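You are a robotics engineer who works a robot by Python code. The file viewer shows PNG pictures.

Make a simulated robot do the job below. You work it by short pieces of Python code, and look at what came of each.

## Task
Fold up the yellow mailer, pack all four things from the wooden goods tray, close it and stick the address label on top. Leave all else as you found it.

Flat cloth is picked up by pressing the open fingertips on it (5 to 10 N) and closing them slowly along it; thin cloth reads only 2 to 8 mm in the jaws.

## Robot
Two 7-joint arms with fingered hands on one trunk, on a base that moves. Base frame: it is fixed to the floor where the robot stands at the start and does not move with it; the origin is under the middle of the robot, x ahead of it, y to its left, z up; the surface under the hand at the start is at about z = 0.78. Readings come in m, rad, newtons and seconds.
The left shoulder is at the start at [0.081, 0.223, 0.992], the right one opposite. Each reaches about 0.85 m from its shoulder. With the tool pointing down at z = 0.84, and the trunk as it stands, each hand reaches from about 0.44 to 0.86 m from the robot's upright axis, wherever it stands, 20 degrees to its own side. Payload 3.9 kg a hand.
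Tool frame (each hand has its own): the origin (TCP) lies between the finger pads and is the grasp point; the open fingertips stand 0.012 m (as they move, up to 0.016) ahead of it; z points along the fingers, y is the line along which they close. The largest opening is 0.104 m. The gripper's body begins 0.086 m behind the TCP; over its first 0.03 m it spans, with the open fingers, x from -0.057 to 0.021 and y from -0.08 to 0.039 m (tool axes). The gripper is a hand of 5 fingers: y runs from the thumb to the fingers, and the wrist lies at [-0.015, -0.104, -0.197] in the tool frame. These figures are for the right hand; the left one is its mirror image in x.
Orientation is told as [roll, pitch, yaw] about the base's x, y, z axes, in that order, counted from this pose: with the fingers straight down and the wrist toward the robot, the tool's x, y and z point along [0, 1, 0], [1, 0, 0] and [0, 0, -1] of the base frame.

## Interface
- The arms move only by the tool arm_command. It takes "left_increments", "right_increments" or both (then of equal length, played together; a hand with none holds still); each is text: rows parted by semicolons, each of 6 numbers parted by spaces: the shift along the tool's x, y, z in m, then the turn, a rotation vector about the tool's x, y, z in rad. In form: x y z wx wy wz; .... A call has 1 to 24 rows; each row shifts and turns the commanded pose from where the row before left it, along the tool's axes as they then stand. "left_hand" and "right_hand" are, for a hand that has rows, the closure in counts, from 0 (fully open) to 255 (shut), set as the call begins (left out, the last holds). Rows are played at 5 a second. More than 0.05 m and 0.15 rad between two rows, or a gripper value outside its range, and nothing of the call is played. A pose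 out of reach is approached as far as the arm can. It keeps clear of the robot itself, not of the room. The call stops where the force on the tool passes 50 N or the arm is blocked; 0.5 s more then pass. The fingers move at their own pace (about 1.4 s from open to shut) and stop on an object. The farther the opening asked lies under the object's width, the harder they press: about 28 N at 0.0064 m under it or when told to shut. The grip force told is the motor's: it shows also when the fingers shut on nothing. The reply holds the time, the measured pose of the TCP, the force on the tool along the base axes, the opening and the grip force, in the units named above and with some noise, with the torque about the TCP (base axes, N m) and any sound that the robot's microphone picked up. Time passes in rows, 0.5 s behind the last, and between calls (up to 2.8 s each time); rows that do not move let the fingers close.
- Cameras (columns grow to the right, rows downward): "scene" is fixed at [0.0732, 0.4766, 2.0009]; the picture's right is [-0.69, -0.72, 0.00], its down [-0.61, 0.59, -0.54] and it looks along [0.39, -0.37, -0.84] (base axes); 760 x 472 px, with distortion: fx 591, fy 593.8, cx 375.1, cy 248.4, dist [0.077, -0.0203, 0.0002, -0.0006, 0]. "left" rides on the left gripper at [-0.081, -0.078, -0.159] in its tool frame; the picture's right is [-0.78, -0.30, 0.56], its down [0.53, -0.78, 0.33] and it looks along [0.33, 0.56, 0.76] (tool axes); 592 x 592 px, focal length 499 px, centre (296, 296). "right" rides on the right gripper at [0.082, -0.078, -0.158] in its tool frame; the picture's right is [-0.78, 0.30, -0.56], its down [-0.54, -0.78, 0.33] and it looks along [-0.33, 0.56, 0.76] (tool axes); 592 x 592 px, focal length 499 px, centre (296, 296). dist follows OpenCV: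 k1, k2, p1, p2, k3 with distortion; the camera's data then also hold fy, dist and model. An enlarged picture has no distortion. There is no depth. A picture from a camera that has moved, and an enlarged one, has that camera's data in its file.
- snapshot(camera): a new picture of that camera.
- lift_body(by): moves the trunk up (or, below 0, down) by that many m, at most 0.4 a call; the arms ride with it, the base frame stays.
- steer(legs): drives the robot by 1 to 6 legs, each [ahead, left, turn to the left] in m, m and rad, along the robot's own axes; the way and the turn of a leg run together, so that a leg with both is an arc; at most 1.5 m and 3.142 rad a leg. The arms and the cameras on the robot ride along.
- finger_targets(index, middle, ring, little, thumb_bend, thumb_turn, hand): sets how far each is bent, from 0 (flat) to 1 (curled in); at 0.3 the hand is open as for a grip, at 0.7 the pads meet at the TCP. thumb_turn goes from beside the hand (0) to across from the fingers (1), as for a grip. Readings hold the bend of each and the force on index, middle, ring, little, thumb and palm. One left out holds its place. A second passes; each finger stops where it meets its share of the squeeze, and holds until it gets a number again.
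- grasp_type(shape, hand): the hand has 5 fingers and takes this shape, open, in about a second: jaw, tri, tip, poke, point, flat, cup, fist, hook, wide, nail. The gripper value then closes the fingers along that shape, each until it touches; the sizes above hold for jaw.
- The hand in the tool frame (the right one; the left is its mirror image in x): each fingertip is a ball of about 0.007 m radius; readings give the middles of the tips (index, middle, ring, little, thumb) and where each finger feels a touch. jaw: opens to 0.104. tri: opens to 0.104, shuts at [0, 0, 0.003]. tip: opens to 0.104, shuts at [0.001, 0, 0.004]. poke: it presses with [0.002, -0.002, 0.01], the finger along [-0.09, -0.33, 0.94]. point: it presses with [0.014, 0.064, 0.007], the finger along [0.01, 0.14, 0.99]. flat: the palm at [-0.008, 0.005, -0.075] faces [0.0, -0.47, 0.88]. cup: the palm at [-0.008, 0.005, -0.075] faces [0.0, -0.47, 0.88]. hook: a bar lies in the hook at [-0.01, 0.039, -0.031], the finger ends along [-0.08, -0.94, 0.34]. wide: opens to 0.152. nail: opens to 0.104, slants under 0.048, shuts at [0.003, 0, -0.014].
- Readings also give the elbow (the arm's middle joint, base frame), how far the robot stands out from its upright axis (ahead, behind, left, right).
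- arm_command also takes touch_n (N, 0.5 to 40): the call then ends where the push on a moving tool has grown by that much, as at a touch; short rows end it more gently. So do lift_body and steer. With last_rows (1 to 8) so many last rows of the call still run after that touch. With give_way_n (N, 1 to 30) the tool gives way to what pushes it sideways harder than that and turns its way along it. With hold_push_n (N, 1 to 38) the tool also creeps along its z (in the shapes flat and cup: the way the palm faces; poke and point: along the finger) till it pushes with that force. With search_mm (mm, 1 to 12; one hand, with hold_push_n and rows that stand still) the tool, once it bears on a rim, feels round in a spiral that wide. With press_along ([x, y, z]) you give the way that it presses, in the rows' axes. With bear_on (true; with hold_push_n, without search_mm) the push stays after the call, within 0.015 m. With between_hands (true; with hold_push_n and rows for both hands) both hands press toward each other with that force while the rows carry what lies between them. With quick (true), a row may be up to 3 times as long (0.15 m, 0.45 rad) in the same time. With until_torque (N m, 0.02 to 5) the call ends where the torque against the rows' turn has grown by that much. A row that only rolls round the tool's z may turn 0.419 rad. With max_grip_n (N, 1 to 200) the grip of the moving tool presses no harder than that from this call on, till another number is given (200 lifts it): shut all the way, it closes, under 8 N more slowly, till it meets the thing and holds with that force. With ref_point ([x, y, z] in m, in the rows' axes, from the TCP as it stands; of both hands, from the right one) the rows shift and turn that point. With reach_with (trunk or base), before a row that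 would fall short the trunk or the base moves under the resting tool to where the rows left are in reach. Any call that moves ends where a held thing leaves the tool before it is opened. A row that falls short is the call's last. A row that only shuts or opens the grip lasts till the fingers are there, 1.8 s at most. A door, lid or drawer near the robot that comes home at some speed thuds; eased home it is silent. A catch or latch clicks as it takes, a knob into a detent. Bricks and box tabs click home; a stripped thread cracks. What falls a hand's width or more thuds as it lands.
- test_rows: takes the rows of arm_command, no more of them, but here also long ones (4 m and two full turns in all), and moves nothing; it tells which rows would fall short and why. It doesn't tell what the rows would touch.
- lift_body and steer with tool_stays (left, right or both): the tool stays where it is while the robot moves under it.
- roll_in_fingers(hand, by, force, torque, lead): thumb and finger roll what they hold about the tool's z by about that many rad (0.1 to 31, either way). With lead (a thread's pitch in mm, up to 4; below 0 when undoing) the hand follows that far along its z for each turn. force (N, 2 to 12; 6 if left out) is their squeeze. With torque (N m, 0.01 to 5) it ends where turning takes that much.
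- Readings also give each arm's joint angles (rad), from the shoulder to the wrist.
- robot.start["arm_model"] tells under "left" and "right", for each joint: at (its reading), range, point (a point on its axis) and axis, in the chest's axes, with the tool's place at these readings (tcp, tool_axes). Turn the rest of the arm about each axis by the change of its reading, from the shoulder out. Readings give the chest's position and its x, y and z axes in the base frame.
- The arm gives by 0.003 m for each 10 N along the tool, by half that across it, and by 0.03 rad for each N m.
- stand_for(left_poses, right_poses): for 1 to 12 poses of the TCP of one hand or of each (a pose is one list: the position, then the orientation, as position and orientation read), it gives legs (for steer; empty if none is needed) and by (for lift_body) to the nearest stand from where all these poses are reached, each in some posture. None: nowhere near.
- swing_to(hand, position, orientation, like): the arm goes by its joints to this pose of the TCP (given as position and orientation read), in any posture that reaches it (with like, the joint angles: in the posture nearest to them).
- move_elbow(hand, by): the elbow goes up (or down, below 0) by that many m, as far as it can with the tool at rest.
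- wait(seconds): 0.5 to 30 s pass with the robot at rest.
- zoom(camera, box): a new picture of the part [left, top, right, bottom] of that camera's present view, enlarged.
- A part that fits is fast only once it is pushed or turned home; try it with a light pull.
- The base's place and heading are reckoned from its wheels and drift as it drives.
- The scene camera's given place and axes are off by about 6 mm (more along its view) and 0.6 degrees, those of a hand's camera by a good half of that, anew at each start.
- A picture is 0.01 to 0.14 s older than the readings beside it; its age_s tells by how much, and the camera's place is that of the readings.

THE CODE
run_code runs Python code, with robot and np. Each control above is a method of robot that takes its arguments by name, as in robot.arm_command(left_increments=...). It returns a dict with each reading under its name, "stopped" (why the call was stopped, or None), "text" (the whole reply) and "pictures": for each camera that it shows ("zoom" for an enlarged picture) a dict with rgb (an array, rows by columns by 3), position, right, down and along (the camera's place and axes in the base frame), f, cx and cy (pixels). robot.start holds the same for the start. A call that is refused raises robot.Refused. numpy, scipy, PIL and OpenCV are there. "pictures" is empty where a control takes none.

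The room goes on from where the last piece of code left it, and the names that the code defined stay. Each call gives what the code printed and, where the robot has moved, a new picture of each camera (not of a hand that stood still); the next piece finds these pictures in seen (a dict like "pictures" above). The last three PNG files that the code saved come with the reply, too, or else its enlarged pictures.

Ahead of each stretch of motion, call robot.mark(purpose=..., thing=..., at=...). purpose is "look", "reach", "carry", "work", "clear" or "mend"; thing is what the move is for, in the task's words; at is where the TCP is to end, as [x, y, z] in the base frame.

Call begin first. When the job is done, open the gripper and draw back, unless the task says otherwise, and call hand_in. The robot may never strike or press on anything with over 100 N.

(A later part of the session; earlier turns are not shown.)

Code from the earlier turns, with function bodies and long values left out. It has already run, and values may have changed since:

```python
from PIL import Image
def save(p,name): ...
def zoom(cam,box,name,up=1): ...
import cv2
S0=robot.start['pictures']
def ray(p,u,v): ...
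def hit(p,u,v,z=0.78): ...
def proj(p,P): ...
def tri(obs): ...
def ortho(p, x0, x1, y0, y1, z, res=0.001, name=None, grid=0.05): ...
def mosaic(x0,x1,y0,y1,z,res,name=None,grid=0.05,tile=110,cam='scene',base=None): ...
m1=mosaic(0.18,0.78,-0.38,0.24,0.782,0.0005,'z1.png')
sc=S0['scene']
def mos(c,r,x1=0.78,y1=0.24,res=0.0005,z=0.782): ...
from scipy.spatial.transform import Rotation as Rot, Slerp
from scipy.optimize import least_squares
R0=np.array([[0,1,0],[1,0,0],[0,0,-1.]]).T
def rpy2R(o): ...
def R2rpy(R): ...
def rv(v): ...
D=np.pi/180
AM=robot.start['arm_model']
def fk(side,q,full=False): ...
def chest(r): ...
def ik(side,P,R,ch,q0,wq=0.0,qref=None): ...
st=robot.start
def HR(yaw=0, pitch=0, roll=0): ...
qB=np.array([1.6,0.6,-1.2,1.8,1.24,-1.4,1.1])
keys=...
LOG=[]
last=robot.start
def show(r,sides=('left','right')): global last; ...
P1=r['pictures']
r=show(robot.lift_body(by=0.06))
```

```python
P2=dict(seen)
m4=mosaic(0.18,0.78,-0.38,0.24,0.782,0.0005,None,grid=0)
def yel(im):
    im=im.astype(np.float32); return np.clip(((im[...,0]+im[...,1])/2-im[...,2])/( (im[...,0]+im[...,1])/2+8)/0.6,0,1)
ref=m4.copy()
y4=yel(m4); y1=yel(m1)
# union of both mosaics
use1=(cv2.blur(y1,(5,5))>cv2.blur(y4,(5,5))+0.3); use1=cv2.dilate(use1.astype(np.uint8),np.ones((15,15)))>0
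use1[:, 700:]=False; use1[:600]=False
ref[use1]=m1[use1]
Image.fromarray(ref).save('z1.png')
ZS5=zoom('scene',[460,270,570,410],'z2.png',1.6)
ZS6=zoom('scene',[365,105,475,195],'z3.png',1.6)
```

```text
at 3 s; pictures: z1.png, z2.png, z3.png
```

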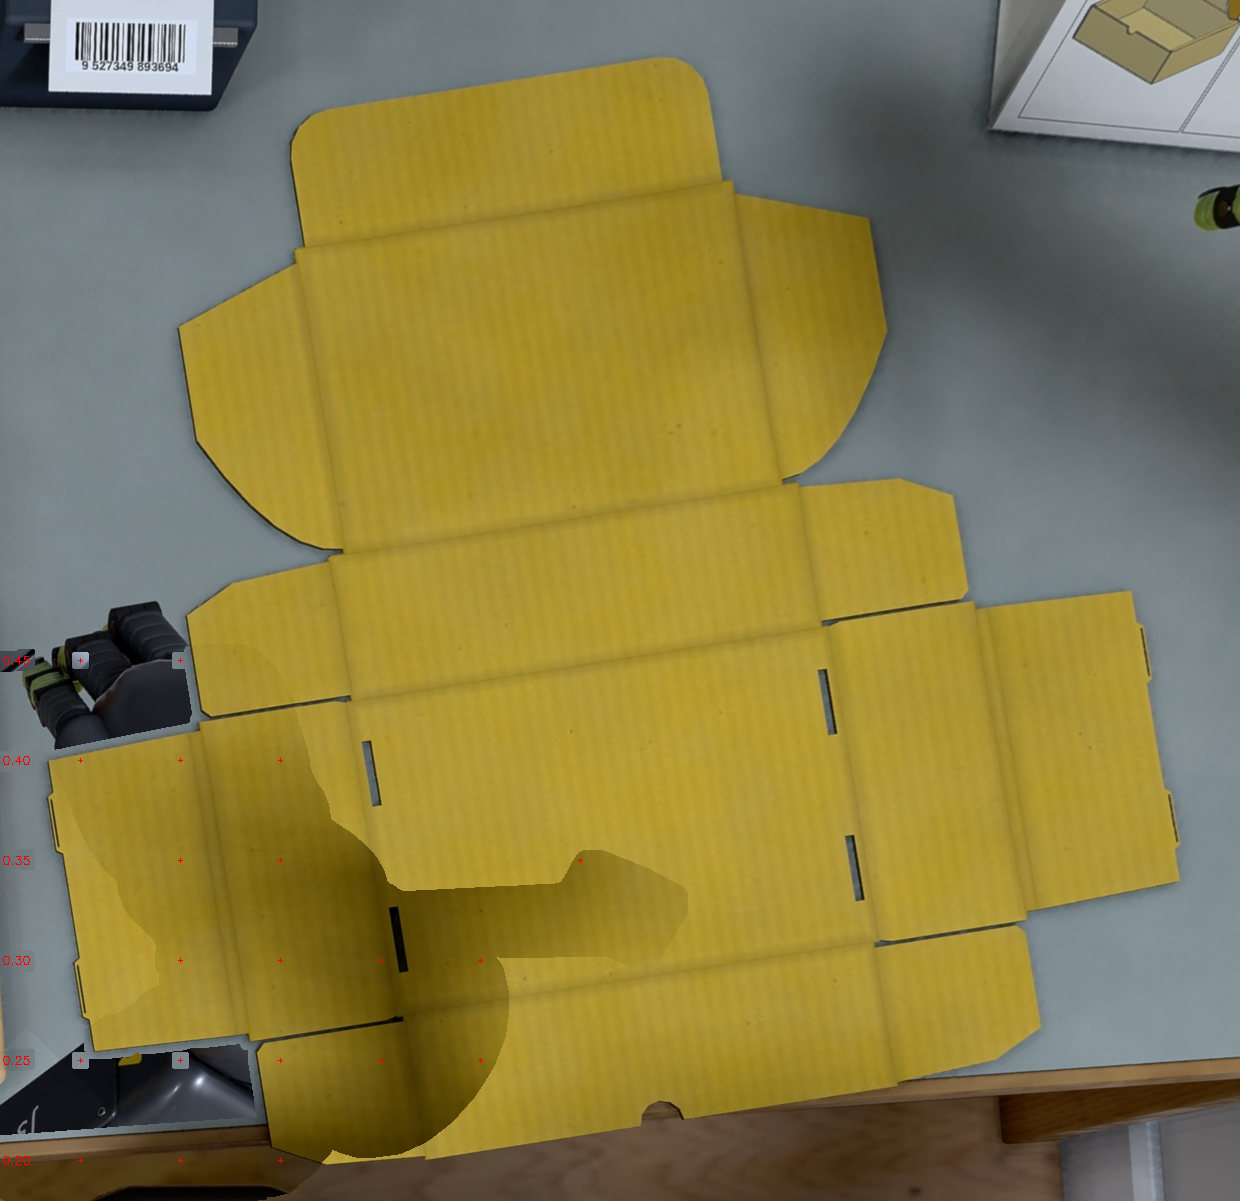

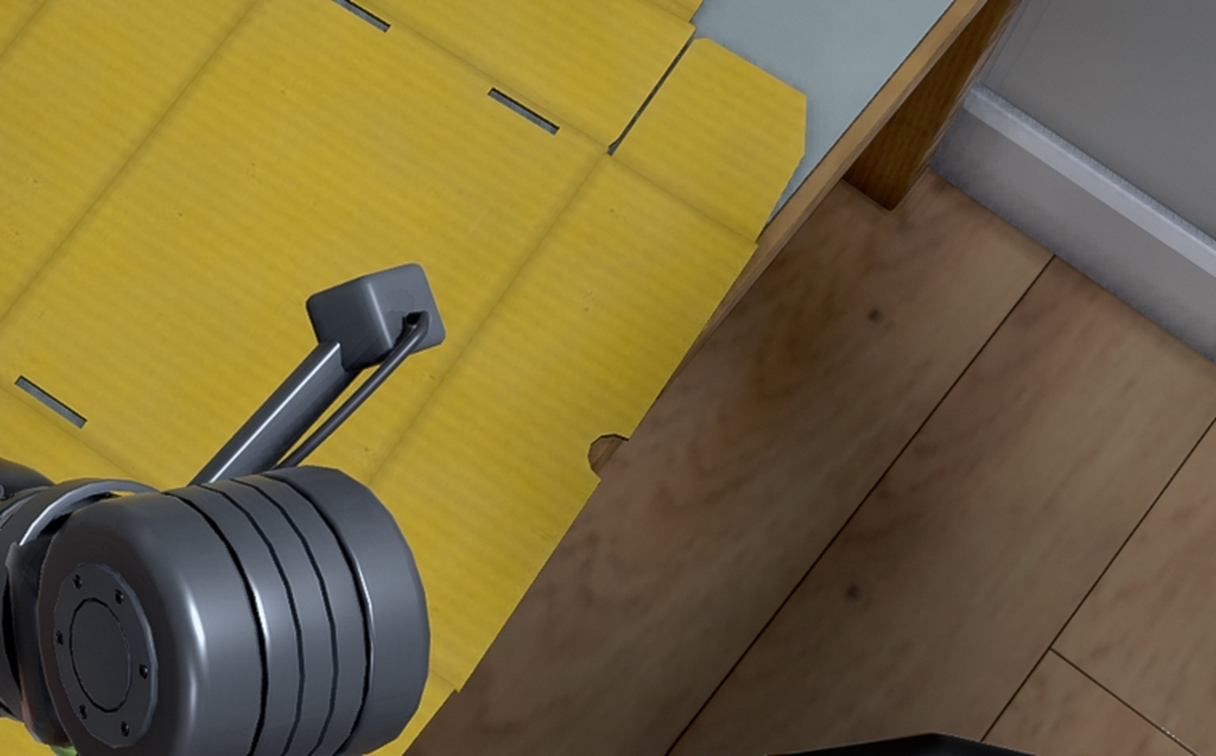

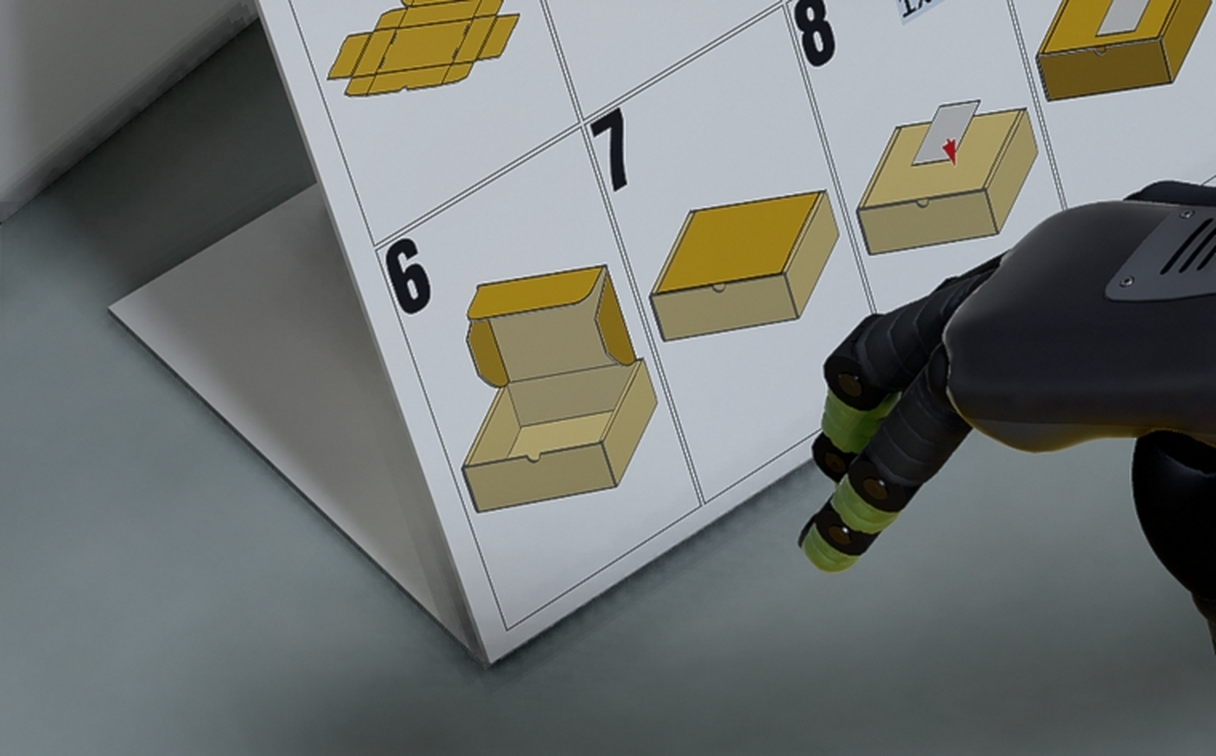

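```python
feats=[(179,327),(197,441),(296,255),(340,552),(188,616),(233,583),(205,720),(49,761),(95,1051),(733,185),(868,218),(887,330),(790,483),(900,478),(952,495),(972,600),(1130,591),(1179,880),(371,773),(827,702),(855,868),(398,940),(303,122),(693,65),(825,625),(349,698),(1025,918),(1040,1027),(662,1108),(55,823),(82,990),(1144,652)]
yref=yel(ref)
def pix2P(c,r,z=0.782): return np.array([0.78-r*0.0005,0.24-c*0.0005,z])
def matchview(p,hw=30,sr=60):
    im=ortho(p,0.18-0.05,0.78+0.05,-0.38-0.05,0.24+0.05,0.782,0.0005,grid=0); y=yel(im); y=cv2.GaussianBlur(y,(0,0),1.0)
    yr=cv2.GaussianBlur(yref,(0,0),1.5)
    H,W=p['rgb'].shape[:2]; out={}
    for i,(c,r) in enumerate(feats):
        h=hw+(14 if i in (18,19,20,21,29,30,31) else 0)
        T=yr[r-h:r+h+1,c-h:c+h+1]
        if T.shape!=(2*h+1,2*h+1): continue
        S=y[r+100-h-sr:r+100+h+sr+1,c+100-h-sr:c+100+h+sr+1]
        res=cv2.matchTemplate(S,T,cv2.TM_CCOEFF_NORMED); _,mx,_,(a,b)=cv2.minMaxLoc(res)
        if mx<0.85 or a in(0,2*sr) or b in (0,2*sr): continue
        da=(res[b,a-1]-res[b,a+1])/(2*(res[b,a-1]-2*mx+res[b,a+1])); db=(res[b-1,a]-res[b+1,a])/(2*(res[b-1,a]-2*mx+res[b+1,a]))
        dc,dr=a+da-sr,b+db-sr
        cs=proj(p,[pix2P(c+dc+s*h,r+dr+t*h) for s in(-1,1) for t in(-1,1)])
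        if (cs<0).any() or (cs[:,0]>W).any() or (cs[:,1]>H).any(): continue
        out[i]=(proj(p,pix2P(c+dc,r+dr))[0],dc,dr,mx)
    return out
views=[('right',0,S0['right']),('left',0,S0['left']),('right',1,P1['right']),('left',1,P1['left']),('right',1,P2['right']),('left',1,P2['left'])]
OB=[]
for s,e,p in views:
    o=matchview(p); 
    if o:
        med=np.median([[v[1],v[2]] for v in o.values()],0)
        o={i:v for i,v in o.items() if np.hypot(v[1]-med[0],v[2]-med[1])<12}
    print(s,e,{i:(round(float(v[1])*.5,1),round(float(v[2])*.5,1)) for i,v in o.items()})
    OB.append(o)
```

```text
Traceback (most recent call last):
  File "code12", line 22, in <module>
    views=[('right',0,S0['right']),('left',0,S0['left']),('right',1,P1['right']),('left',1,P1['left']),('right',1,P2['right']),('left',1,P2['left'])]
                                                                    ~~^^^^^^^^^
KeyError: 'right'
at 3 s; pictures: none, as the robot has not moved
```

```python
print(P1.keys(),P2.keys())
views=[('right',0,S0['right']),('left',0,S0['left']),('right',1,P2['right']),('left',1,P2['left'])]
OB=[]
for s,e,p in views:
    o=matchview(p); 
    if o:
        med=np.median([[v[1],v[2]] for v in o.values()],0)
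        o={i:v for i,v in o.items() if np.hypot(v[1]-med[0],v[2]-med[1])<12}
    print(s,e,{i:(round(float(v[1])*.5,1),round(float(v[2])*.5,1)) for i,v in o.items()})
    OB.append(o)
ZR5=zoom('scene',[435,135,525,210],'z1.png',1.6)
ZL5=zoom('scene',[325,335,415,405],'z2.png',1.6)
for s in ('left','right'):
    T=np.array(last[s+'_fingertips'])@rpy2R(last[s+'_orientation']).T+np.array(last[s+'_position'])
    print(s,T, proj(ZR5 if s=='right' else ZL5,T)*1.6)
```

```text
dict_keys([]) dict_keys(['scene', 'right', 'left'])
right 0 {9: (-0.7, -15.4), 10: (-3.2, -14.4), 12: (-4.5, -15.4), 13: (-7.7, -14.8), 23: (-0.3, -16.1)}
left 0 {2: (-20.0, -21.5)}
right 1 {10: (0.3, -14.0), 11: (-0.9, -14.4), 12: (-1.3, -14.9), 13: (-4.6, -14.3), 14: (-4.0, -14.0), 15: (-4.9, -14.0), 19: (-4.9, -16.3), 24: (-4.1, -15.1)}
left 1 {0: (0.9, -11.4), 2: (1.4, -10.7), 6: (-2.4, -10.8), 7: (-2.7, -12.1), 22: (2.5, -10.5), 29: (-3.1, -11.6), 30: (-4.5, -11.6)}
left [[0.3679 0.2365 1.062 ]
 [0.3671 0.2539 1.0612]
 [0.3656 0.2701 1.0643]
 [0.3595 0.2843 1.0841]
 [0.2519 0.2254 1.0637]] [[ 456.6418  244.8475]
 [ 377.3435  324.8399]
 [ 304.5861  395.0506]
 [ 254.9545  438.7734]
 [1048.174   725.8242]]
right [[ 0.5297 -0.1573  1.0818]
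 [ 0.5332 -0.1739  1.0801]
 [ 0.5355 -0.1916  1.0848]
 [ 0.536  -0.2061  1.1037]
 [ 0.4149 -0.1804  1.084 ]] [[251.5818 348.1704]
 [294.0473 299.0621]
 [347.753  230.2296]
 [405.553  126.8508]
 [776.828  609.6015]]
at 3 s; pictures: z1.png, z2.png
```

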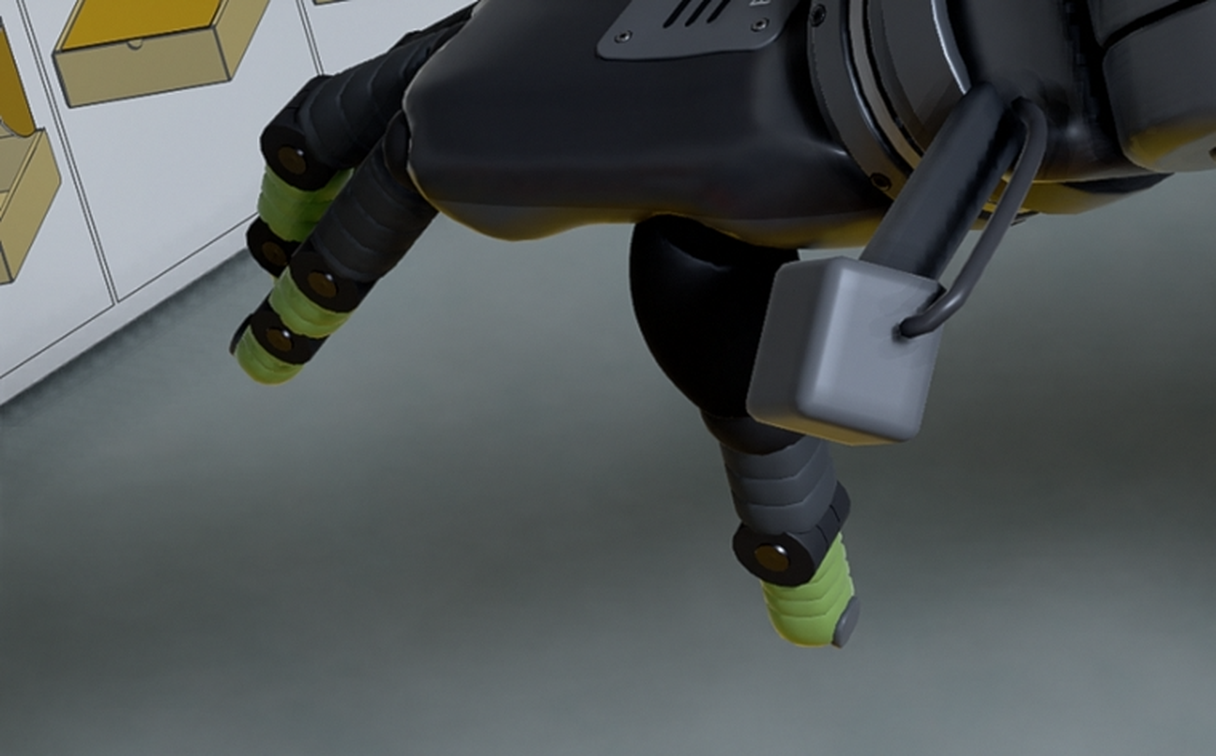

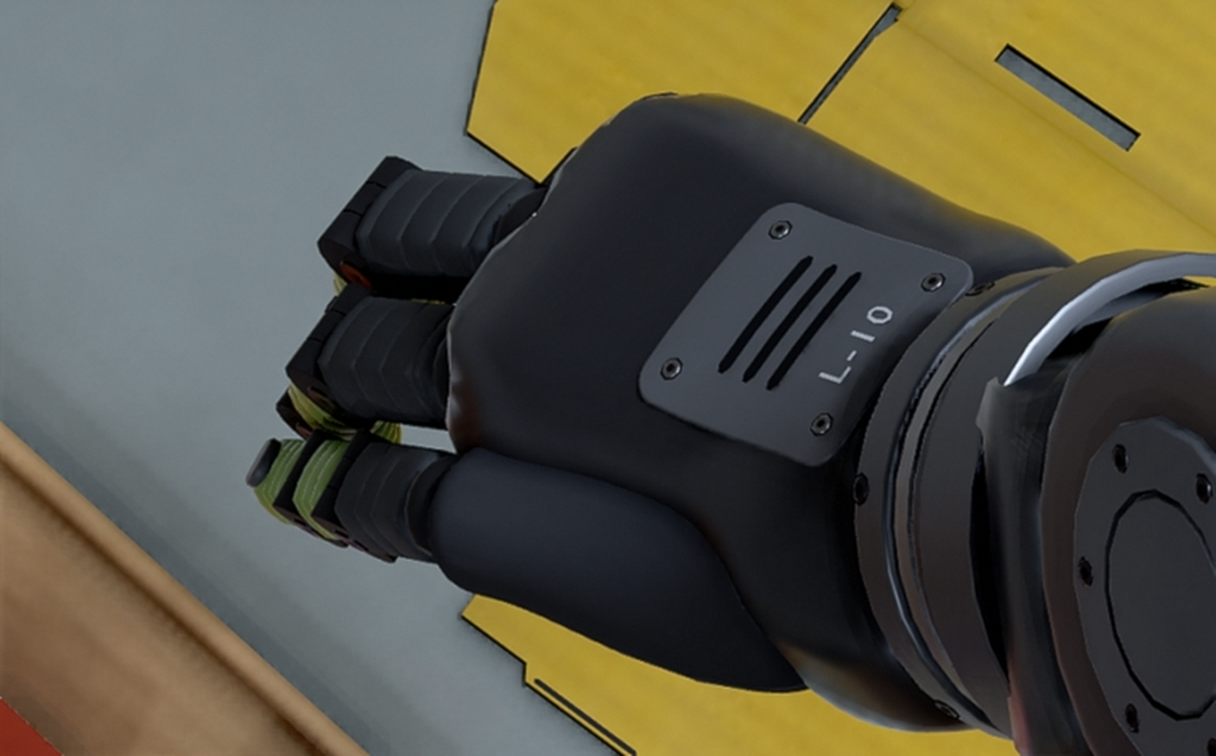

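```python
CAL={'scene':np.zeros(6),'left':np.zeros(6),'right':np.zeros(6)}
def corr(p,c):
    # c: rotation vector and shift in the camera's own axes
    A=np.stack([p['right'],p['down'],p['along']],1).astype(float)
    U,_,Vt=np.linalg.svd(A); A=U@Vt
    q=dict(p); A2=A@rv(c[:3]); q['right'],q['down'],q['along']=A2.T; q['position']=np.array(p['position'])+A@c[3:6]
    return q
tipsR=np.array(last['right_fingertips'])@rpy2R(last['right_orientation']).T+np.array(last['right_position'])
tipsL=np.array(last['left_fingertips'])@rpy2R(last['left_orientation']).T+np.array(last['left_position'])
print(proj(P2['right'],tipsR),proj(P2['left'],tipsL))
used=sorted(set().union(*[set(o) for o in OB]))
OB[1]={}
fs={i:proj(sc,pix2P(*feats[i]))[0] for i in range(len(feats))}
def resid(x,det=False):
    cs,cr,cl=x[0:6],x[6:12],x[12:18]; z=x[18]; dr=x[19:22]
    s2=corr(sc,cs); R=[]
    Pw={i:hit(s2,*fs[i],z) for i in used}
    for k,((s,e,p),o) in enumerate(zip(views,OB)):
        q=corr(corr(p,cr if s=='right' else cl),x[22+6*k:28+6*k])
        for i,v in o.items():
            P=Pw[i]
            if e==0: P=rv([0,0,dr[2]])@P+[dr[0],dr[1],0]
            R+=list((proj(q,P)[0]-v[0])/0.6)
    n=len(R)
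    zr=corr(ZR5,cs); zl=corr(ZL5,cs)
    R+=list((proj(zr,tipsR[[0,4]])*1.6-[[268,352],[808,608]]).ravel()/6)
    R+=list((proj(zl,tipsL[[3]])*1.6-[[281,468]]).ravel()/8)
    m=len(R)
    R+=list(cs[:3]/0.008)+list(cs[3:]/[.005,.005,.01])
    for c in (cr,cl): R+=list(c[:3]/0.004)+list(c[3:]/0.0025)
    R+=[(z-0.7815)/0.004]+list(dr/[.003,.003,.005])
    for k in range(4): R+=list(x[22+6*k:28+6*k]/[.001,.001,.001,.0004,.0004,.0004])
    if det: print(np.round(R[:n],1),np.round(R[n:m],1),np.round(R[m:m+22],1))
    return np.array(R)
x0=np.zeros(46); x0[18]=0.7815
sol=least_squares(resid,x0,loss='soft_l1',x_scale=0.005); x=sol.x; resid(x,True)
print(x[:22]); print(np.sqrt(np.diag(np.linalg.inv(sol.jac.T@sol.jac)))[:22])
CAL['scene'],CAL['right'],CAL['left']=x[0:6],x[6:12],x[12:18]; ZT=x[18]
s2=corr(sc,CAL['scene'])
def mp(c,r): return hit(s2,*proj(sc,pix2P(c,r))[0],ZT)
sl=[mp(371,773),mp(398,940),mp(827,702),mp(855,868)]
BC=np.mean(sl,0); d=(sl[0]+sl[1]-sl[2]-sl[3]); BA=np.arctan2(-d[0],d[1]); print(BC,BA/D)
RB=rv([0,0,BA])
for n,(c,r) in dict(BL=(349,700),BR=(825,626),FL=(402,1015),FR=(877,943),frontL=(426,1159),frontR=(897,1085),backL=(329,558),backR=(798,484),lidL0=(343,553),lidR0=(783,484),lidL1=(296,249),lidR1=(733,181),tuck=(500,81),tuckR=(712,120),dustR1=(868,218),dustR2=(887,330),dustL1=(179,327),dustL2=(197,441),earBR1=(900,478),earBR2=(952,495),earBR3=(968,595),earFR=(1040,1027),sideR=(975,602),sideR2=(1026,920),stripR=(988,607),innerR=(1130,591),innerR2=(1179,880),tabR=(1146,650),innerL=(49,761),innerL2=(95,1051),s0=(371,773),s1=(398,940),s2=(827,702),s3=(855,868),edge1=(1200,1061),edge1b=(1200,1076),edge2=(100,1137),edge2b=(100,1152)).items():
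    print(n,(RB.T@(mp(c,r)-BC))[:2])
```

```text
[[311.3522 269.1514]
 [337.9341 289.0738]
 [372.497  306.7869]
 [423.5995 313.5996]
 [226.7237 551.7387]] [[277.4983 265.9346]
 [248.9143 284.6473]
 [218.4784 299.8963]
 [165.9584 310.2806]
 [361.1768 545.6998]]
[-1.2 -0.7  0.2  0.3 -0.5 -1.3  3.   0.8  0.1  0.7 -0.1 -0.4 -0.8  0.  -0.9 -1.3  2.   1.7  0.3  0.4 -0.1 -0.6 -0.4  1.   0.7 -0.4 -0.   0.1 -0.   0.2 -0.2
  0.3  0.5  0.2 -0.3 -0.2 -0.  -0.4  0.1 -0.1] [ 0.3  0.1 -0.9 -0.3  1.8  0.6] [ 0.7 -1.   1.9  0.9  0.6  0.7 -0.8 -0.8 -1.7 -0.2  0.6 -2.7 -0.3 -0.1 -1.1  0.5 -0.   0.5 -0.3  0.1  0.5  0.4]
[ 0.0059 -0.0082  0.0153  0.0045  0.003   0.0065 -0.0033 -0.003  -0.0066 -0.0004  0.0016 -0.0068 -0.0011 -0.0005 -0.0046  0.0012 -0.0001  0.0012  0.7804
  0.0002  0.0014  0.0019]
[0.0038 0.0049 0.0038 0.0056 0.0044 0.0046 0.0043 0.004  0.0052 0.002  0.0023 0.0026 0.0032 0.0035 0.0039 0.0023 0.0018 0.0019 0.0032 0.0012 0.0021 0.0031]
[ 0.3794 -0.0624  0.7804] 8.369860211904662
BL [0.0801 0.1198]
BR [ 0.0797 -0.1198]
FL [-0.0795  0.1188]
FR [-0.0806 -0.1197]
frontL [-0.1522  0.1185]
frontR [-0.152 -0.118]
backL [0.1519 0.1183]
backR [ 0.152  -0.1181]
lidL0 [0.1533 0.1111]
lidR0 [ 0.1532 -0.1107]
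lidL1 [0.3079 0.1099]
lidR1 [ 0.3074 -0.1107]
tuck [ 0.3755 -0.0041]
tuckR [ 0.3394 -0.1053]
dustR1 [ 0.2785 -0.1741]
dustR2 [ 0.2214 -0.1743]
dustL1 [0.2783 0.1738]
dustL2 [0.2202 0.174 ]
earBR1 [ 0.1471 -0.1686]
earBR2 [ 0.1346 -0.1927]
earBR3 [ 0.0839 -0.1924]
earFR [-0.1345 -0.1926]
sideR [ 0.0799 -0.1953]
sideR2 [-0.0808 -0.1944]
stripR [ 0.0765 -0.2013]
innerR [ 0.0734 -0.2721]
innerR2 [-0.0729 -0.2725]
tabR [ 0.043  -0.2751]
innerL [0.0732 0.2722]
innerL2 [-0.0736  0.2724]
s0 [0.0423 0.1148]
s1 [-0.0423  0.1148]
s2 [ 0.042  -0.1147]
s3 [-0.042 -0.115]
edge1 [-0.1634 -0.268 ]
edge1b [-0.1708 -0.2668]
edge2 [-0.1164  0.2767]
edge2b [-0.1238  0.2778]
at 3 s; pictures: none, as the robot has not moved
```

```python
def drawtips(p,tips,im,rad=0.007,col=(255,0,0),sc_=1):
    for t in tips:
        uv=proj(p,t)[0]*sc_; dep=(t-p['position'])@p['along']; cv2.circle(im,(int(round(uv[0])),int(round(uv[1]))),int(round(p['f']*rad/dep*sc_)),col,1)
ims=[];ZT_={}
for cam,tips,boxes in (('right',tipsR,([290,230,400,340],[190,482,300,592])),('left',tipsL,([192,230,302,340],[302,482,412,592]))):
    for j,b in enumerate(boxes):
        p=robot.zoom(camera=cam,box=b)['pictures']['zoom']; ZT_[cam,j]=p
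        im=np.array(p['rgb']).astype(np.uint8).copy(); drawtips(corr(p,CAL[cam]),tips,im); ims.append(im)
Image.fromarray(np.vstack([np.hstack(ims[:2]),np.hstack(ims[2:])])).save('z1.png')
```

```text
at 3 s; pictures: z1.png
```

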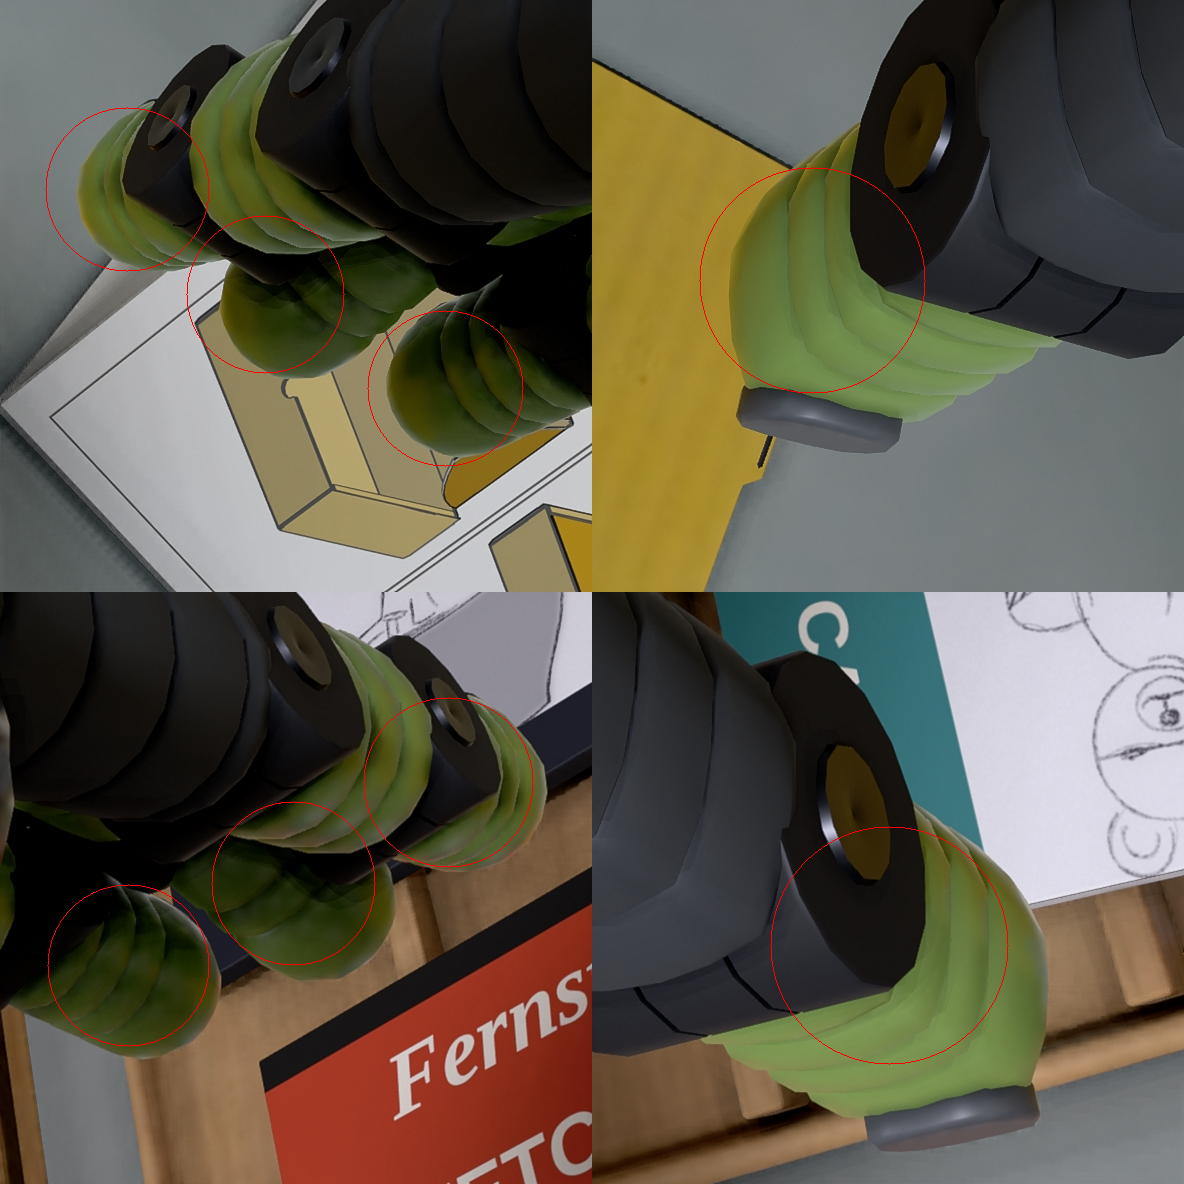

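```python
nomR=np.array([[0.006,0.059,0.003],[-0.011,0.059,0.004],[-0.028,0.06,0],[-0.043,0.057,-0.019],[0,-0.06,0.002]]); nomL=nomR*[-1,1,1]
tR=(nomR+np.array(last['right_fingertips']))/2@rpy2R(last['right_orientation']).T+np.array(last['right_position'])
tL=(nomL+np.array(last['left_fingertips']))/2@rpy2R(last['left_orientation']).T+np.array(last['left_position'])
def resid2(x,det=False):
    R=list(resid(x,det)); E=[]
    for cam,c,t,o,oth in (('right',x[6:12],tR,[[160,188],[300,298],[465,378]],[250,300]),('left',x[12:18],tL,[[465,193],[312,305],[138,383]],[337,378])):
        E+=list((proj(corr(ZT_[cam,0],c),t[:3])-o).ravel()/8)
        E+=list((proj(corr(ZT_[cam,1],c),t[4])-oth).ravel()/18)
    if det: print(np.round(E,1))
    return np.array(R+E)
sol=least_squares(resid2,x,loss='soft_l1',x_scale=0.005); x=sol.x; resid2(x,True); print(x[:22])
CAL['scene'],CAL['right'],CAL['left']=x[0:6],x[6:12],x[12:18]; ZT=x[18]
s2=corr(sc,CAL['scene'])
sl=[mp(371,773),mp(398,940),mp(827,702),mp(855,868)]
BC=np.mean(sl,0); d=(sl[0]+sl[1]-sl[2]-sl[3]); BA=np.arctan2(-d[0],d[1]); print(BC,BA/D, np.linalg.norm(d)/2)
BC[2]=0.779
RB=rv([0,0,BA])
def W(u,v,w): return BC+RB@np.array([u,v,w])
def B(P): return (np.array(P)-BC)@RB
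def HB(yaw=0,pitch=0,roll=0): return RB@HR(yaw,pitch,roll)
def pose(s,r=None):
    r=r or last; return np.array(r[s+'_position'],float), rpy2R(r[s+'_orientation'])
def tips(s,r=None):
    r=r or last; p,R=pose(s,r); return np.array(r[s+'_fingertips'])@R.T+p
def mkrows(start,poses):
    p,R=start; out=[]
    for P,Q in poses:
        d=R.T@(np.array(P)-p); w=Rot.from_matrix(R.T@Q).as_rotvec()
        out.append(' '.join('%.5f'%t for t in np.r_[d,w])); p,R=np.array(P),Q
    return '; '.join(out)
def resample(start,way,n=None,step=0.04,ang=0.13,ease=True,smooth=False):
    ps=[start[0]]+[np.array(w[0],float) for w in way]; Rs=[start[1]]+[w[1] for w in way]
    c=[max(np.linalg.norm(ps[i+1]-ps[i])/step,Rot.from_matrix(Rs[i].T@Rs[i+1]).magnitude()/ang,1e-4) for i in range(len(way))]
    s=np.r_[0,np.cumsum(c)]; need=s[-1]
    if n is None: n=int(np.ceil(need+(1.5 if ease else 0)-1e-6))
    n=max(n,1)
    wts=np.ones(n)
    if ease and n>=4: wts[0]=wts[-1]=0.45; wts[1]=wts[-2]=0.85
    t=np.cumsum(wts)/wts.sum()*s[-1]; t[-1]=s[-1]
    sl_=Slerp(s,Rot.from_matrix(Rs))
    if smooth and len(way)>1:
        from scipy.interpolate import PchipInterpolator
        P=PchipInterpolator(s,np.array(ps))(t)
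    else: P=np.stack([np.interp(t,s,np.array(ps)[:,k]) for k in range(3)],1)
    return [(P[i],sl_(min(t[i],s[-1])).as_matrix()) for i in range(n)]
def plan(L=None,R=None,n=None,**kw):
    ways={s:w for s,w in (('left',L),('right',R)) if w is not None}
    if n is None: n=max(len(resample(pose(s),w,**kw)) for s,w in ways.items())
    return {s:resample(pose(s),w,n=n,**kw) for s,w in ways.items()}
def test(pl):
    r=robot.test_rows(**{s+'_increments':mkrows(pose(s),p) for s,p in pl.items()}); print(r['text']); return r
def run(pl,lh=None,rh=None,quiet=False,**kw):
    n=len(next(iter(pl.values()))); k=int(np.ceil(n/24)); cuts=np.linspace(0,n,k+1).round().astype(int)
    for a,b in zip(cuts[:-1],cuts[1:]):
        args={s+'_increments':mkrows(pose(s),p[a:b]) for s,p in pl.items()}
        if lh is not None and a==0: args['left_hand']=lh
        if rh is not None and a==0: args['right_hand']=rh
        r=show(robot.arm_command(**args,**kw),sides=list(pl))
        if r.get('stopped'): break
    if not quiet:
        for s,p in pl.items(): print('  ',s,'B',B(pose(s)[0]),'err mm',((pose(s)[0]-p[-1][0])*1000).round(1),'deg %.1f'%(Rot.from_matrix(pose(s)[1].T@p[-1][1]).magnitude()/D),'q',np.round(last[s+'_joint angles'],2),'elbow',last[s+'_elbow'])
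    return r
def cam(p,name): return corr(p,CAL[name])
def snap(name): return cam(robot.snapshot(camera=name)['pictures'][name],name)
def zoomc(name,box,fn=None,up=1.6):
    p=cam(robot.zoom(camera=name,box=[int(b) for b in box])['pictures']['zoom'],name)
    if fn:
        im=Image.fromarray(np.asarray(p['rgb']).astype(np.uint8)); im.resize((int(im.width*up),int(im.height*up)),Image.LANCZOS).save(fn)
    return p
ch=chest(last); print('robot in B',B([*last['robot x, y, heading'][:2],0]))
for s,n,p,o in [('right','front',(-0.14,0.04,0.0),(30,0)),('right','front',(-0.14,0.04,0.0),(10,0)),('right','front up',(-0.03,0.04,0.06),(20,0)),('right','lid corner',(0.31,-0.11,0.005),(20,0)),('right','lid corner',(0.31,-0.11,0.005),(20,15)),('right','lid corner',(0.31,-0.11,0.005),(0,15)),('right','lid up',(0.0,-0.11,0.21),(20,0)),('right','side edge',(0,-0.26,0.0),(90,0)),('right','side up',(0,-0.10,0.15),(90,0)),('right','pinch',(0,-0.12,0.03),(90,0)),('left','hold',(-0.03,0.15,0.008),(-60,0)),('left','hold',(-0.0,0.16,0.008),(-80,0)),('left','front',(-0.14,0.09,0.0),(-20,0)),('right','hold',(-0.03,-0.15,0.008),(60,0))]:
    q,e,m,pts=ik(s,W(*p),HB(*o),ch,qB,wq=0.3)
    print('%-5s %-10s err %.3f marg %.2f (j%d) elbow'%(s,n,e,m.min(),m.argmin()+1),pts[3].round(2),q.round(2))
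```

```text
[-1.1 -0.9  0.2  0.3 -0.5 -1.   2.9  1.3  0.2  0.4  0.  -0.4 -0.7 -0.  -0.6 -1.5  2.1  1.6  0.3  0.5 -0.2 -0.4 -0.4  1.   0.8 -0.4 -0.   0.1 -0.1  0.2 -0.3
  0.5  0.6  0.2 -0.3 -0.3  0.1 -0.4  0.1 -0.2] [ 0.5 -0.2 -0.6 -0.7  2.6  1. ] [ 0.5 -1.2  2.2  1.   0.1  0.6 -0.7 -0.2 -1.5 -1.2  0.5 -2.7 -0.4 -0.1 -0.7 -0.1 -0.4  0.6 -0.3  0.   0.5  0.5]
[-0.6 -0.1 -0.8 -0.2  0.5  0.6  0.2 -0.3 -0.3  0.1  0.  -0.5  0.3 -0.  -0.4  0.1]
[ 0.0037 -0.0092  0.0176  0.0051  0.0005  0.0062 -0.0028 -0.0008 -0.0062 -0.0031  0.0013 -0.0068 -0.0016 -0.0005 -0.0027 -0.0002 -0.0009  0.0015  0.7803
  0.0001  0.0016  0.0025]
[ 0.3795 -0.0609  0.7803] 8.25590927210829 0.22930447703276866
robot in B [-0.4838 -0.0071 -0.779 ]
right front      err 0.000 marg 0.25 (j4) elbow [ 0.28 -0.39  0.94] [ 1.31  0.32 -1.55  2.26  0.56 -1.59  1.33]
right front      err 0.000 marg 0.22 (j6) elbow [ 0.3  -0.35  0.97] [ 1.43  0.19 -1.67  2.22  0.62 -1.79  1.77]
right front up   err 0.000 marg 0.53 (j6) elbow [ 0.31 -0.39  1.02] [ 1.57  0.32 -1.5   1.98  0.82 -1.47  1.31]
right lid corner err 0.033 marg 0.00 (j4) elbow [ 0.3  -0.25  1.02] [ 1.57 -0.1  -1.06  0.03  1.2  -0.81 -0.29]
right lid corner err 0.000 marg 0.50 (j4) elbow [ 0.3  -0.33  0.96] [ 1.37  0.11 -0.86  0.54  0.89 -0.67 -0.08]
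right lid corner err 0.000 marg 0.49 (j2) elbow [ 0.29 -0.32  0.96] [ 1.36  0.09 -0.98  0.64  0.42 -0.79  0.65]
right lid up     err 0.000 marg 0.49 (j4) elbow [ 0.26 -0.52  1.1 ] [ 1.86  0.74 -1.31  2.02  1.29 -1.46  0.94]
right side edge  err 0.000 marg 0.62 (j6) elbow [ 0.19 -0.58  0.95] [ 1.07  0.94 -0.89  1.57  1.78 -1.39 -1.11]
right side up    err 0.000 marg 0.59 (j6) elbow [ 0.27 -0.5   1.02] [ 1.51  0.67 -1.06  1.67  1.8  -1.42 -0.59]
right pinch      err 0.000 marg 0.71 (j6) elbow [ 0.24 -0.52  0.95] [ 1.24  0.72 -1.05  1.68  1.66 -1.3  -0.75]
left  hold       err 0.000 marg 0.51 (j4) elbow [0.05 0.37 0.95] [ 1.07  0.96 -1.02  2.    1.33 -1.07 -0.15]
left  hold       err 0.000 marg 0.77 (j6) elbow [0.08 0.35 0.94] [ 1.12  0.85 -0.97  1.73  1.61 -1.23 -0.7 ]
left  front      err 0.005 marg 0.00 (j4) elbow [0.08 0.34 0.92] [ 1.08  0.8  -1.32  2.51  0.51 -1.57  1.2 ]
right hold       err 0.000 marg 0.50 (j4) elbow [ 0.19 -0.58  0.95] [ 1.09  0.93 -1.04  2.01  1.3  -1.08 -0.1 ]
at 3 s; pictures: none, as the robot has not moved
```

```python
ch=chest(last); qR=np.array(last['right_joint angles'])
def fkw(s,q,ch):
    p,R,pts,ax=fk(s,q,True); return ch[1]@p+ch[0],ch[1]@R,pts@ch[1].T+ch[0]
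for p,o in [((-0.13,0.03,0.01),(30,20)),((-0.13,0.02,0.01),(45,20)),((-0.13,0.02,0.01),(45,10)),((-0.13,0.03,0.01),(30,10)),((-0.13,0.0,0.12),(35,15)),((-0.08,-0.05,0.2),(35,15))]:
    q,e,m,pts=ik('right',W(*p),HB(*o),ch,qB,wq=0.3)
    print(p,o,'err %.3f marg %.2f (j%d) elbow'%(e,m.min(),m.argmin()+1),B(pts[3]).round(2),'wrist',B(pts[5]).round(2),q.round(2))
for t in np.linspace(0,1,9):
    P,R,pts=fkw('right',qR+(q-qR)*t,ch); print(round(t,2),B(P).round(3),'wrist',B(pts[5]).round(2))
print('chest in B',B(ch[0]))
```

```text
(-0.13, 0.03, 0.01) (30, 20) err 0.000 marg 0.11 (j4) elbow [-0.32 -0.31 -0.02] wrist [-0.27 -0.07  0.16] [ 0.47  0.28 -1.04  2.41 -0.14 -1.49  0.63]
(-0.13, 0.02, 0.01) (45, 20) err 0.000 marg 0.10 (j4) elbow [-0.28 -0.38  0.04] wrist [-0.24 -0.11  0.16] [ 0.69  0.54 -1.11  2.42  0.21 -1.23  0.66]
(-0.13, 0.02, 0.01) (45, 10) err 0.000 marg 0.15 (j4) elbow [-0.21 -0.38  0.1 ] wrist [-0.22 -0.09  0.19] [ 1.02  0.52 -1.29  2.37  0.43 -1.35  0.84]
(-0.13, 0.03, 0.01) (30, 10) err 0.000 marg 0.16 (j4) elbow [-0.2  -0.33  0.08] wrist [-0.24 -0.05  0.19] [ 0.99  0.37 -1.34  2.36  0.24 -1.63  1.07]
(-0.13, 0.0, 0.12) (35, 15) err 0.010 marg 0.00 (j4) elbow [-0.14 -0.38  0.24] wrist [-0.24 -0.1   0.28] [ 1.56  0.54 -1.42  2.51  0.66 -1.51  1.33]
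(-0.08, -0.05, 0.2) (35, 15) err 0.000 marg 0.10 (j4) elbow [-0.18 -0.44  0.29] wrist [-0.2  -0.15  0.36] [ 1.74  0.77 -1.23  2.41  1.05 -1.33  1.07]
0.0 [ 0.074 -0.124  0.31 ] wrist [-0.03 -0.14  0.51]
0.12 [ 0.013 -0.005  0.317] wrist [-0.05 -0.14  0.49]
0.25 [-0.061  0.069  0.375] wrist [-0.06 -0.13  0.47]
0.38 [-0.097  0.09   0.454] wrist [-0.08 -0.13  0.45]
0.5 [-0.079  0.076  0.505] wrist [-0.1  -0.13  0.43]
0.62 [-0.032  0.052  0.491] wrist [-0.12 -0.14  0.41]
0.75 [-0.     0.028  0.414] wrist [-0.15 -0.14  0.4 ]
0.88 [-0.016 -0.001  0.304] wrist [-0.17 -0.14  0.38]
1.0 [-0.08 -0.05  0.2 ] wrist [-0.2  -0.15  0.36]
chest in B [-0.4699 -0.0062  0.2883]
at 3 s; pictures: none, as the robot has not moved
```

```python
PT={'right':np.array([0.014,0.064,0.007]),'left':np.array([-0.014,0.064,0.007])}
def at(pt,R,off): return (W(*pt)-R@np.array(off),R)
RL=HB(-85)
goal=at((-0.022,0.098,0.012),RL,PT['left'])
mid=(goal[0]+[0,0.005,0.07],HB(-75))
pl=plan(L=[mid,goal],smooth=True); print(len(pl['left'])); t=test(pl)
robot.mark(purpose="reach",thing="yellow mailer (hold its floor down)",at=list(goal[0]))
show(robot.grasp_type(shape='point',hand='left'),['left']); print(last['left_fingertips'],last['left_bend'])
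pl=plan(L=[mid,goal],smooth=True)
r=run(pl)
print(B(tips('left')))
```

```text
14
every row is in reach
left fingertips at the last pose, as now bent (base frame): [[0.348, 0.04, 0.798], [0.365, 0.043, 0.797], [0.382, 0.046, 0.801], [0.396, 0.052, 0.82], [0.327, 0.155, 0.799]]
left t=5.1 P [0.3084 0.2336 1.0653] rpy [-0.1  0.1  8.3] F [0.7, -0.6, 0.1] w 0.0 ff [0.0, 0.1, 0.0, 0.1, 0.0, 0.0]
[[-0.0125, 0.0593, 0.0031], [0.0102, -0.0081, -0.0519], [0.0246, -0.0095, -0.0579], [0.0383, -0.0108, -0.0617], [-0.0182, 0.0335, -0.027]] [0.29, 0.97, 0.97, 0.96, 0.97, 0.61]
  >> left joints allow a turn about the tool's z of : [2.618, -1.92]
left t=9.2 P [0.3436 0.0991 0.8006] rpy [ -0.2   0.  -76.7] F [0.3, -0.9, 0.2] w 0.0 ff [0.1, 0.1, 0.1, 0.0, 0.1, 0.0]
   left B [-0.0125  0.1635  0.0216] err mm [1.  0.7 2.6] deg 0.2 q [ 1.03  0.81 -0.79  1.77  1.59 -1.4  -0.75] elbow [0.0753, 0.3424, 0.9181]
[[-0.0215  0.104   0.019 ]
 [-0.0034  0.1715  0.0799]
 [ 0.0118  0.1756  0.0845]
 [ 0.0246  0.1772  0.088 ]
 [-0.028   0.1311  0.049 ]]
at 9 s; pictures: scene, left
```

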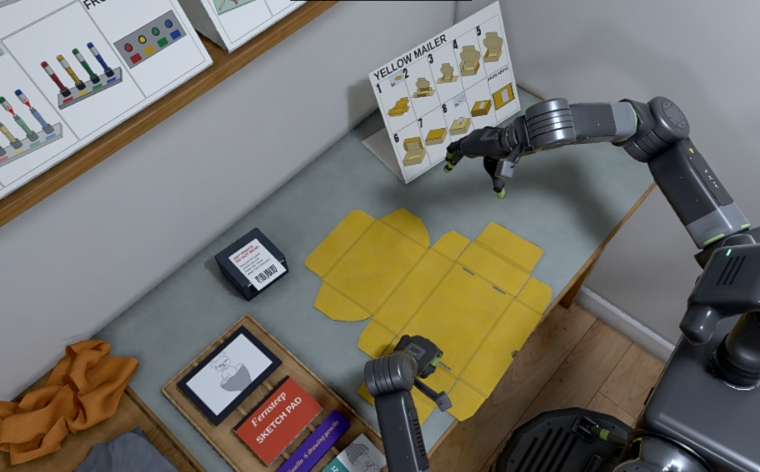

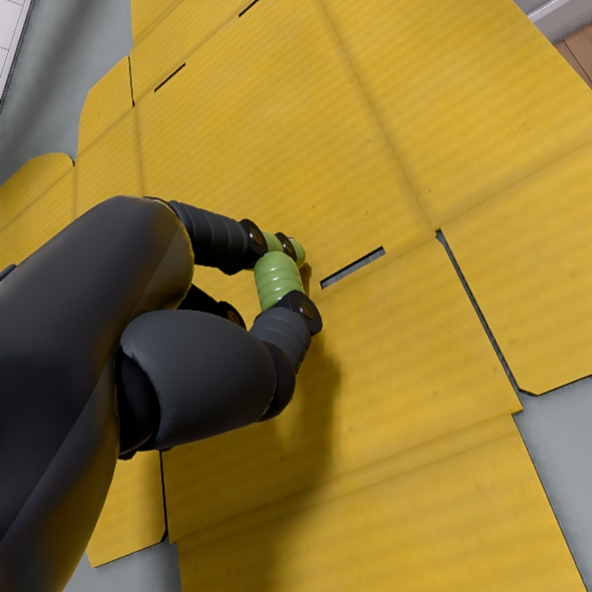

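```python
PL3=cam(seen['left'],'left')
def still(n): return '; '.join(['0 0 0 0 0 0']*n)
robot.mark(purpose="work",thing="yellow mailer (hold its floor down)",at=list(pose('left')[0]-[0,0,0.011]))
r=show(robot.arm_command(left_increments="0 0 0.004 0 0 0; 0 0 0.002 0 0 0; "+still(5),hold_push_n=8,bear_on=True),['left']); print(r['text'])
print(B(tips('left')))
for n,uv in dict(s1a=(322,285),s1b=(383,250),FL=(438,234),side=(522,411),r1=(156,90),r2=(184,65)).items(): print(n,B(hit(PL3,*uv,0.7805)))
robot.mark(purpose="reach",thing="front wall of the yellow mailer",at=list(W(-0.13,0.03,0.03)))
r=show(robot.grasp_type(shape='nail',hand='right')); print(r['right_fingertips'],r['right_bend'])
```

```text
>> left joints allow a turn about the tool's z of : [2.618, -3.142]
left t=11.2 P [0.3438 0.0967 0.7845] rpy [ -0.3  -0.7 -76.7] F [-0.6, 0.9, 5.7] w 0.0962 ff [5.4, 0.1, 0.1, 0.0, 0.1, 0.1]
clock: 11.2
left_position: [0.3438, 0.0967, 0.7845]
left_orientation: [-0.005, -0.013, -1.339]
left_contact_force: [-0.6, 0.9, 5.7]
left_mean force: [-0.24, 1.57, 4.41]
left_still pressing with: 8
left_wrist_torque: [-0.33, 0.03, -0.02]
left_gripper_width: 0.0962
left_gripper_force: 0.1
left_shape: point
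left_bend: [0.27, 1.0, 1.0, 1.0, 1.0, 0.87]
left_finger forces: [5.4, 0.1, 0.1, 0.0, 0.1, 0.1]
left_fingertips: [[-0.0134, 0.0657, -0.0011], [0.0096, -0.0071, -0.0583], [0.0251, -0.0099, -0.063], [0.038, -0.0104, -0.0665], [-0.0184, 0.0309, -0.0273]]
left_touch: [[-0.0157, 0.0687, 0.0028], -, -, -, -]
left_joint angles: [0.997, 0.801, -0.792, 1.754, 1.578, -1.367, -0.775]
left_elbow: [0.0723, 0.3407, 0.9112]
right_position: [0.4703, -0.1715, 1.0889]
right_orientation: [-0.003, 0.002, 0.147]
right_contact_force: [-0.4, 0.7, -0.3]
right_mean force: [0.12, 0.11, 0.07]
right_wrist_torque: [0.01, 0.0, 0.08]
right_gripper_width: 0.1036
right_gripper_force: 0.1
right_shape: jaw
right_bend: [0.3, 0.3, 0.3, 0.3, 0.3, 0.97]
right_finger forces: [0.0, 0.1, 0.1, 0.0, 0.0, 0.0]
right_fingertips: [[0.0061, 0.0578, 0.0033], [-0.0109, 0.0589, 0.0051], [-0.0287, 0.0585, 0.0004], [-0.0432, 0.0568, -0.0184], [-0.0001, -0.0591, 0.0019]]
right_joint angles: [2.007, 0.527, -1.23, 1.59, -1.883, 1.721, -2.157]
right_elbow: [0.2858, -0.457, 1.1484]
left joints allow a turn about the tool's z of: [2.618, -3.142]
trunk travel left (down, up): [-0.185, 0.206]
robot x, y, heading: [-0.0983, -0.1374, 0.145]
stands out: [0.637, 0.421, 0.53, 0.446]
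chest position: [-0.0838, -0.1355, 1.0644]
chest axes: [[0.9772, 0.1438, -0.1565], [-0.1456, 0.9893, -0.0005], [0.1548, 0.0233, 0.9877]]
[[-0.0202  0.0945  0.0075]
 [-0.0035  0.1698  0.0637]
 [ 0.0117  0.174   0.0682]
 [ 0.0245  0.1757  0.0717]
 [-0.0282  0.1291  0.0333]]
s1a [-0.0261  0.1128  0.0015]
s1b [-0.0579  0.1127  0.0015]
FL [-0.0811  0.1193  0.0015]
side [-0.0802  0.1948  0.0015]
r1 [ 0.0564 -0.1169  0.0015]
r2 [ 0.0268 -0.1171  0.0015]
left t=12.1 P [0.3432 0.0955 0.7857] rpy [ -0.3  -0.9 -76.7] F [-0.1, -0.3, 6.4] w 0.0001 ff [6.9, 0.0, 0.1, 0.1, 0.0, 0.0]
right t=12.1 P [ 0.4727 -0.1724  1.087 ] rpy [-0.2  0.1  8.4] F [-0.7, -0.2, 0.2] w 0.0977 ff [0.1, 0.0, 0.0, 0.0, 0.0, 0.0]
[[0.0001, 0.0584, 0.0021], [-0.0089, -0.0041, -0.0458], [-0.0243, -0.0064, -0.05], [-0.0372, -0.0094, -0.0558], [-0.0001, -0.0591, 0.0019]] [0.31, 0.92, 0.92, 0.92, 0.3, 0.97]
at 12 s; pictures: scene, right, left
```

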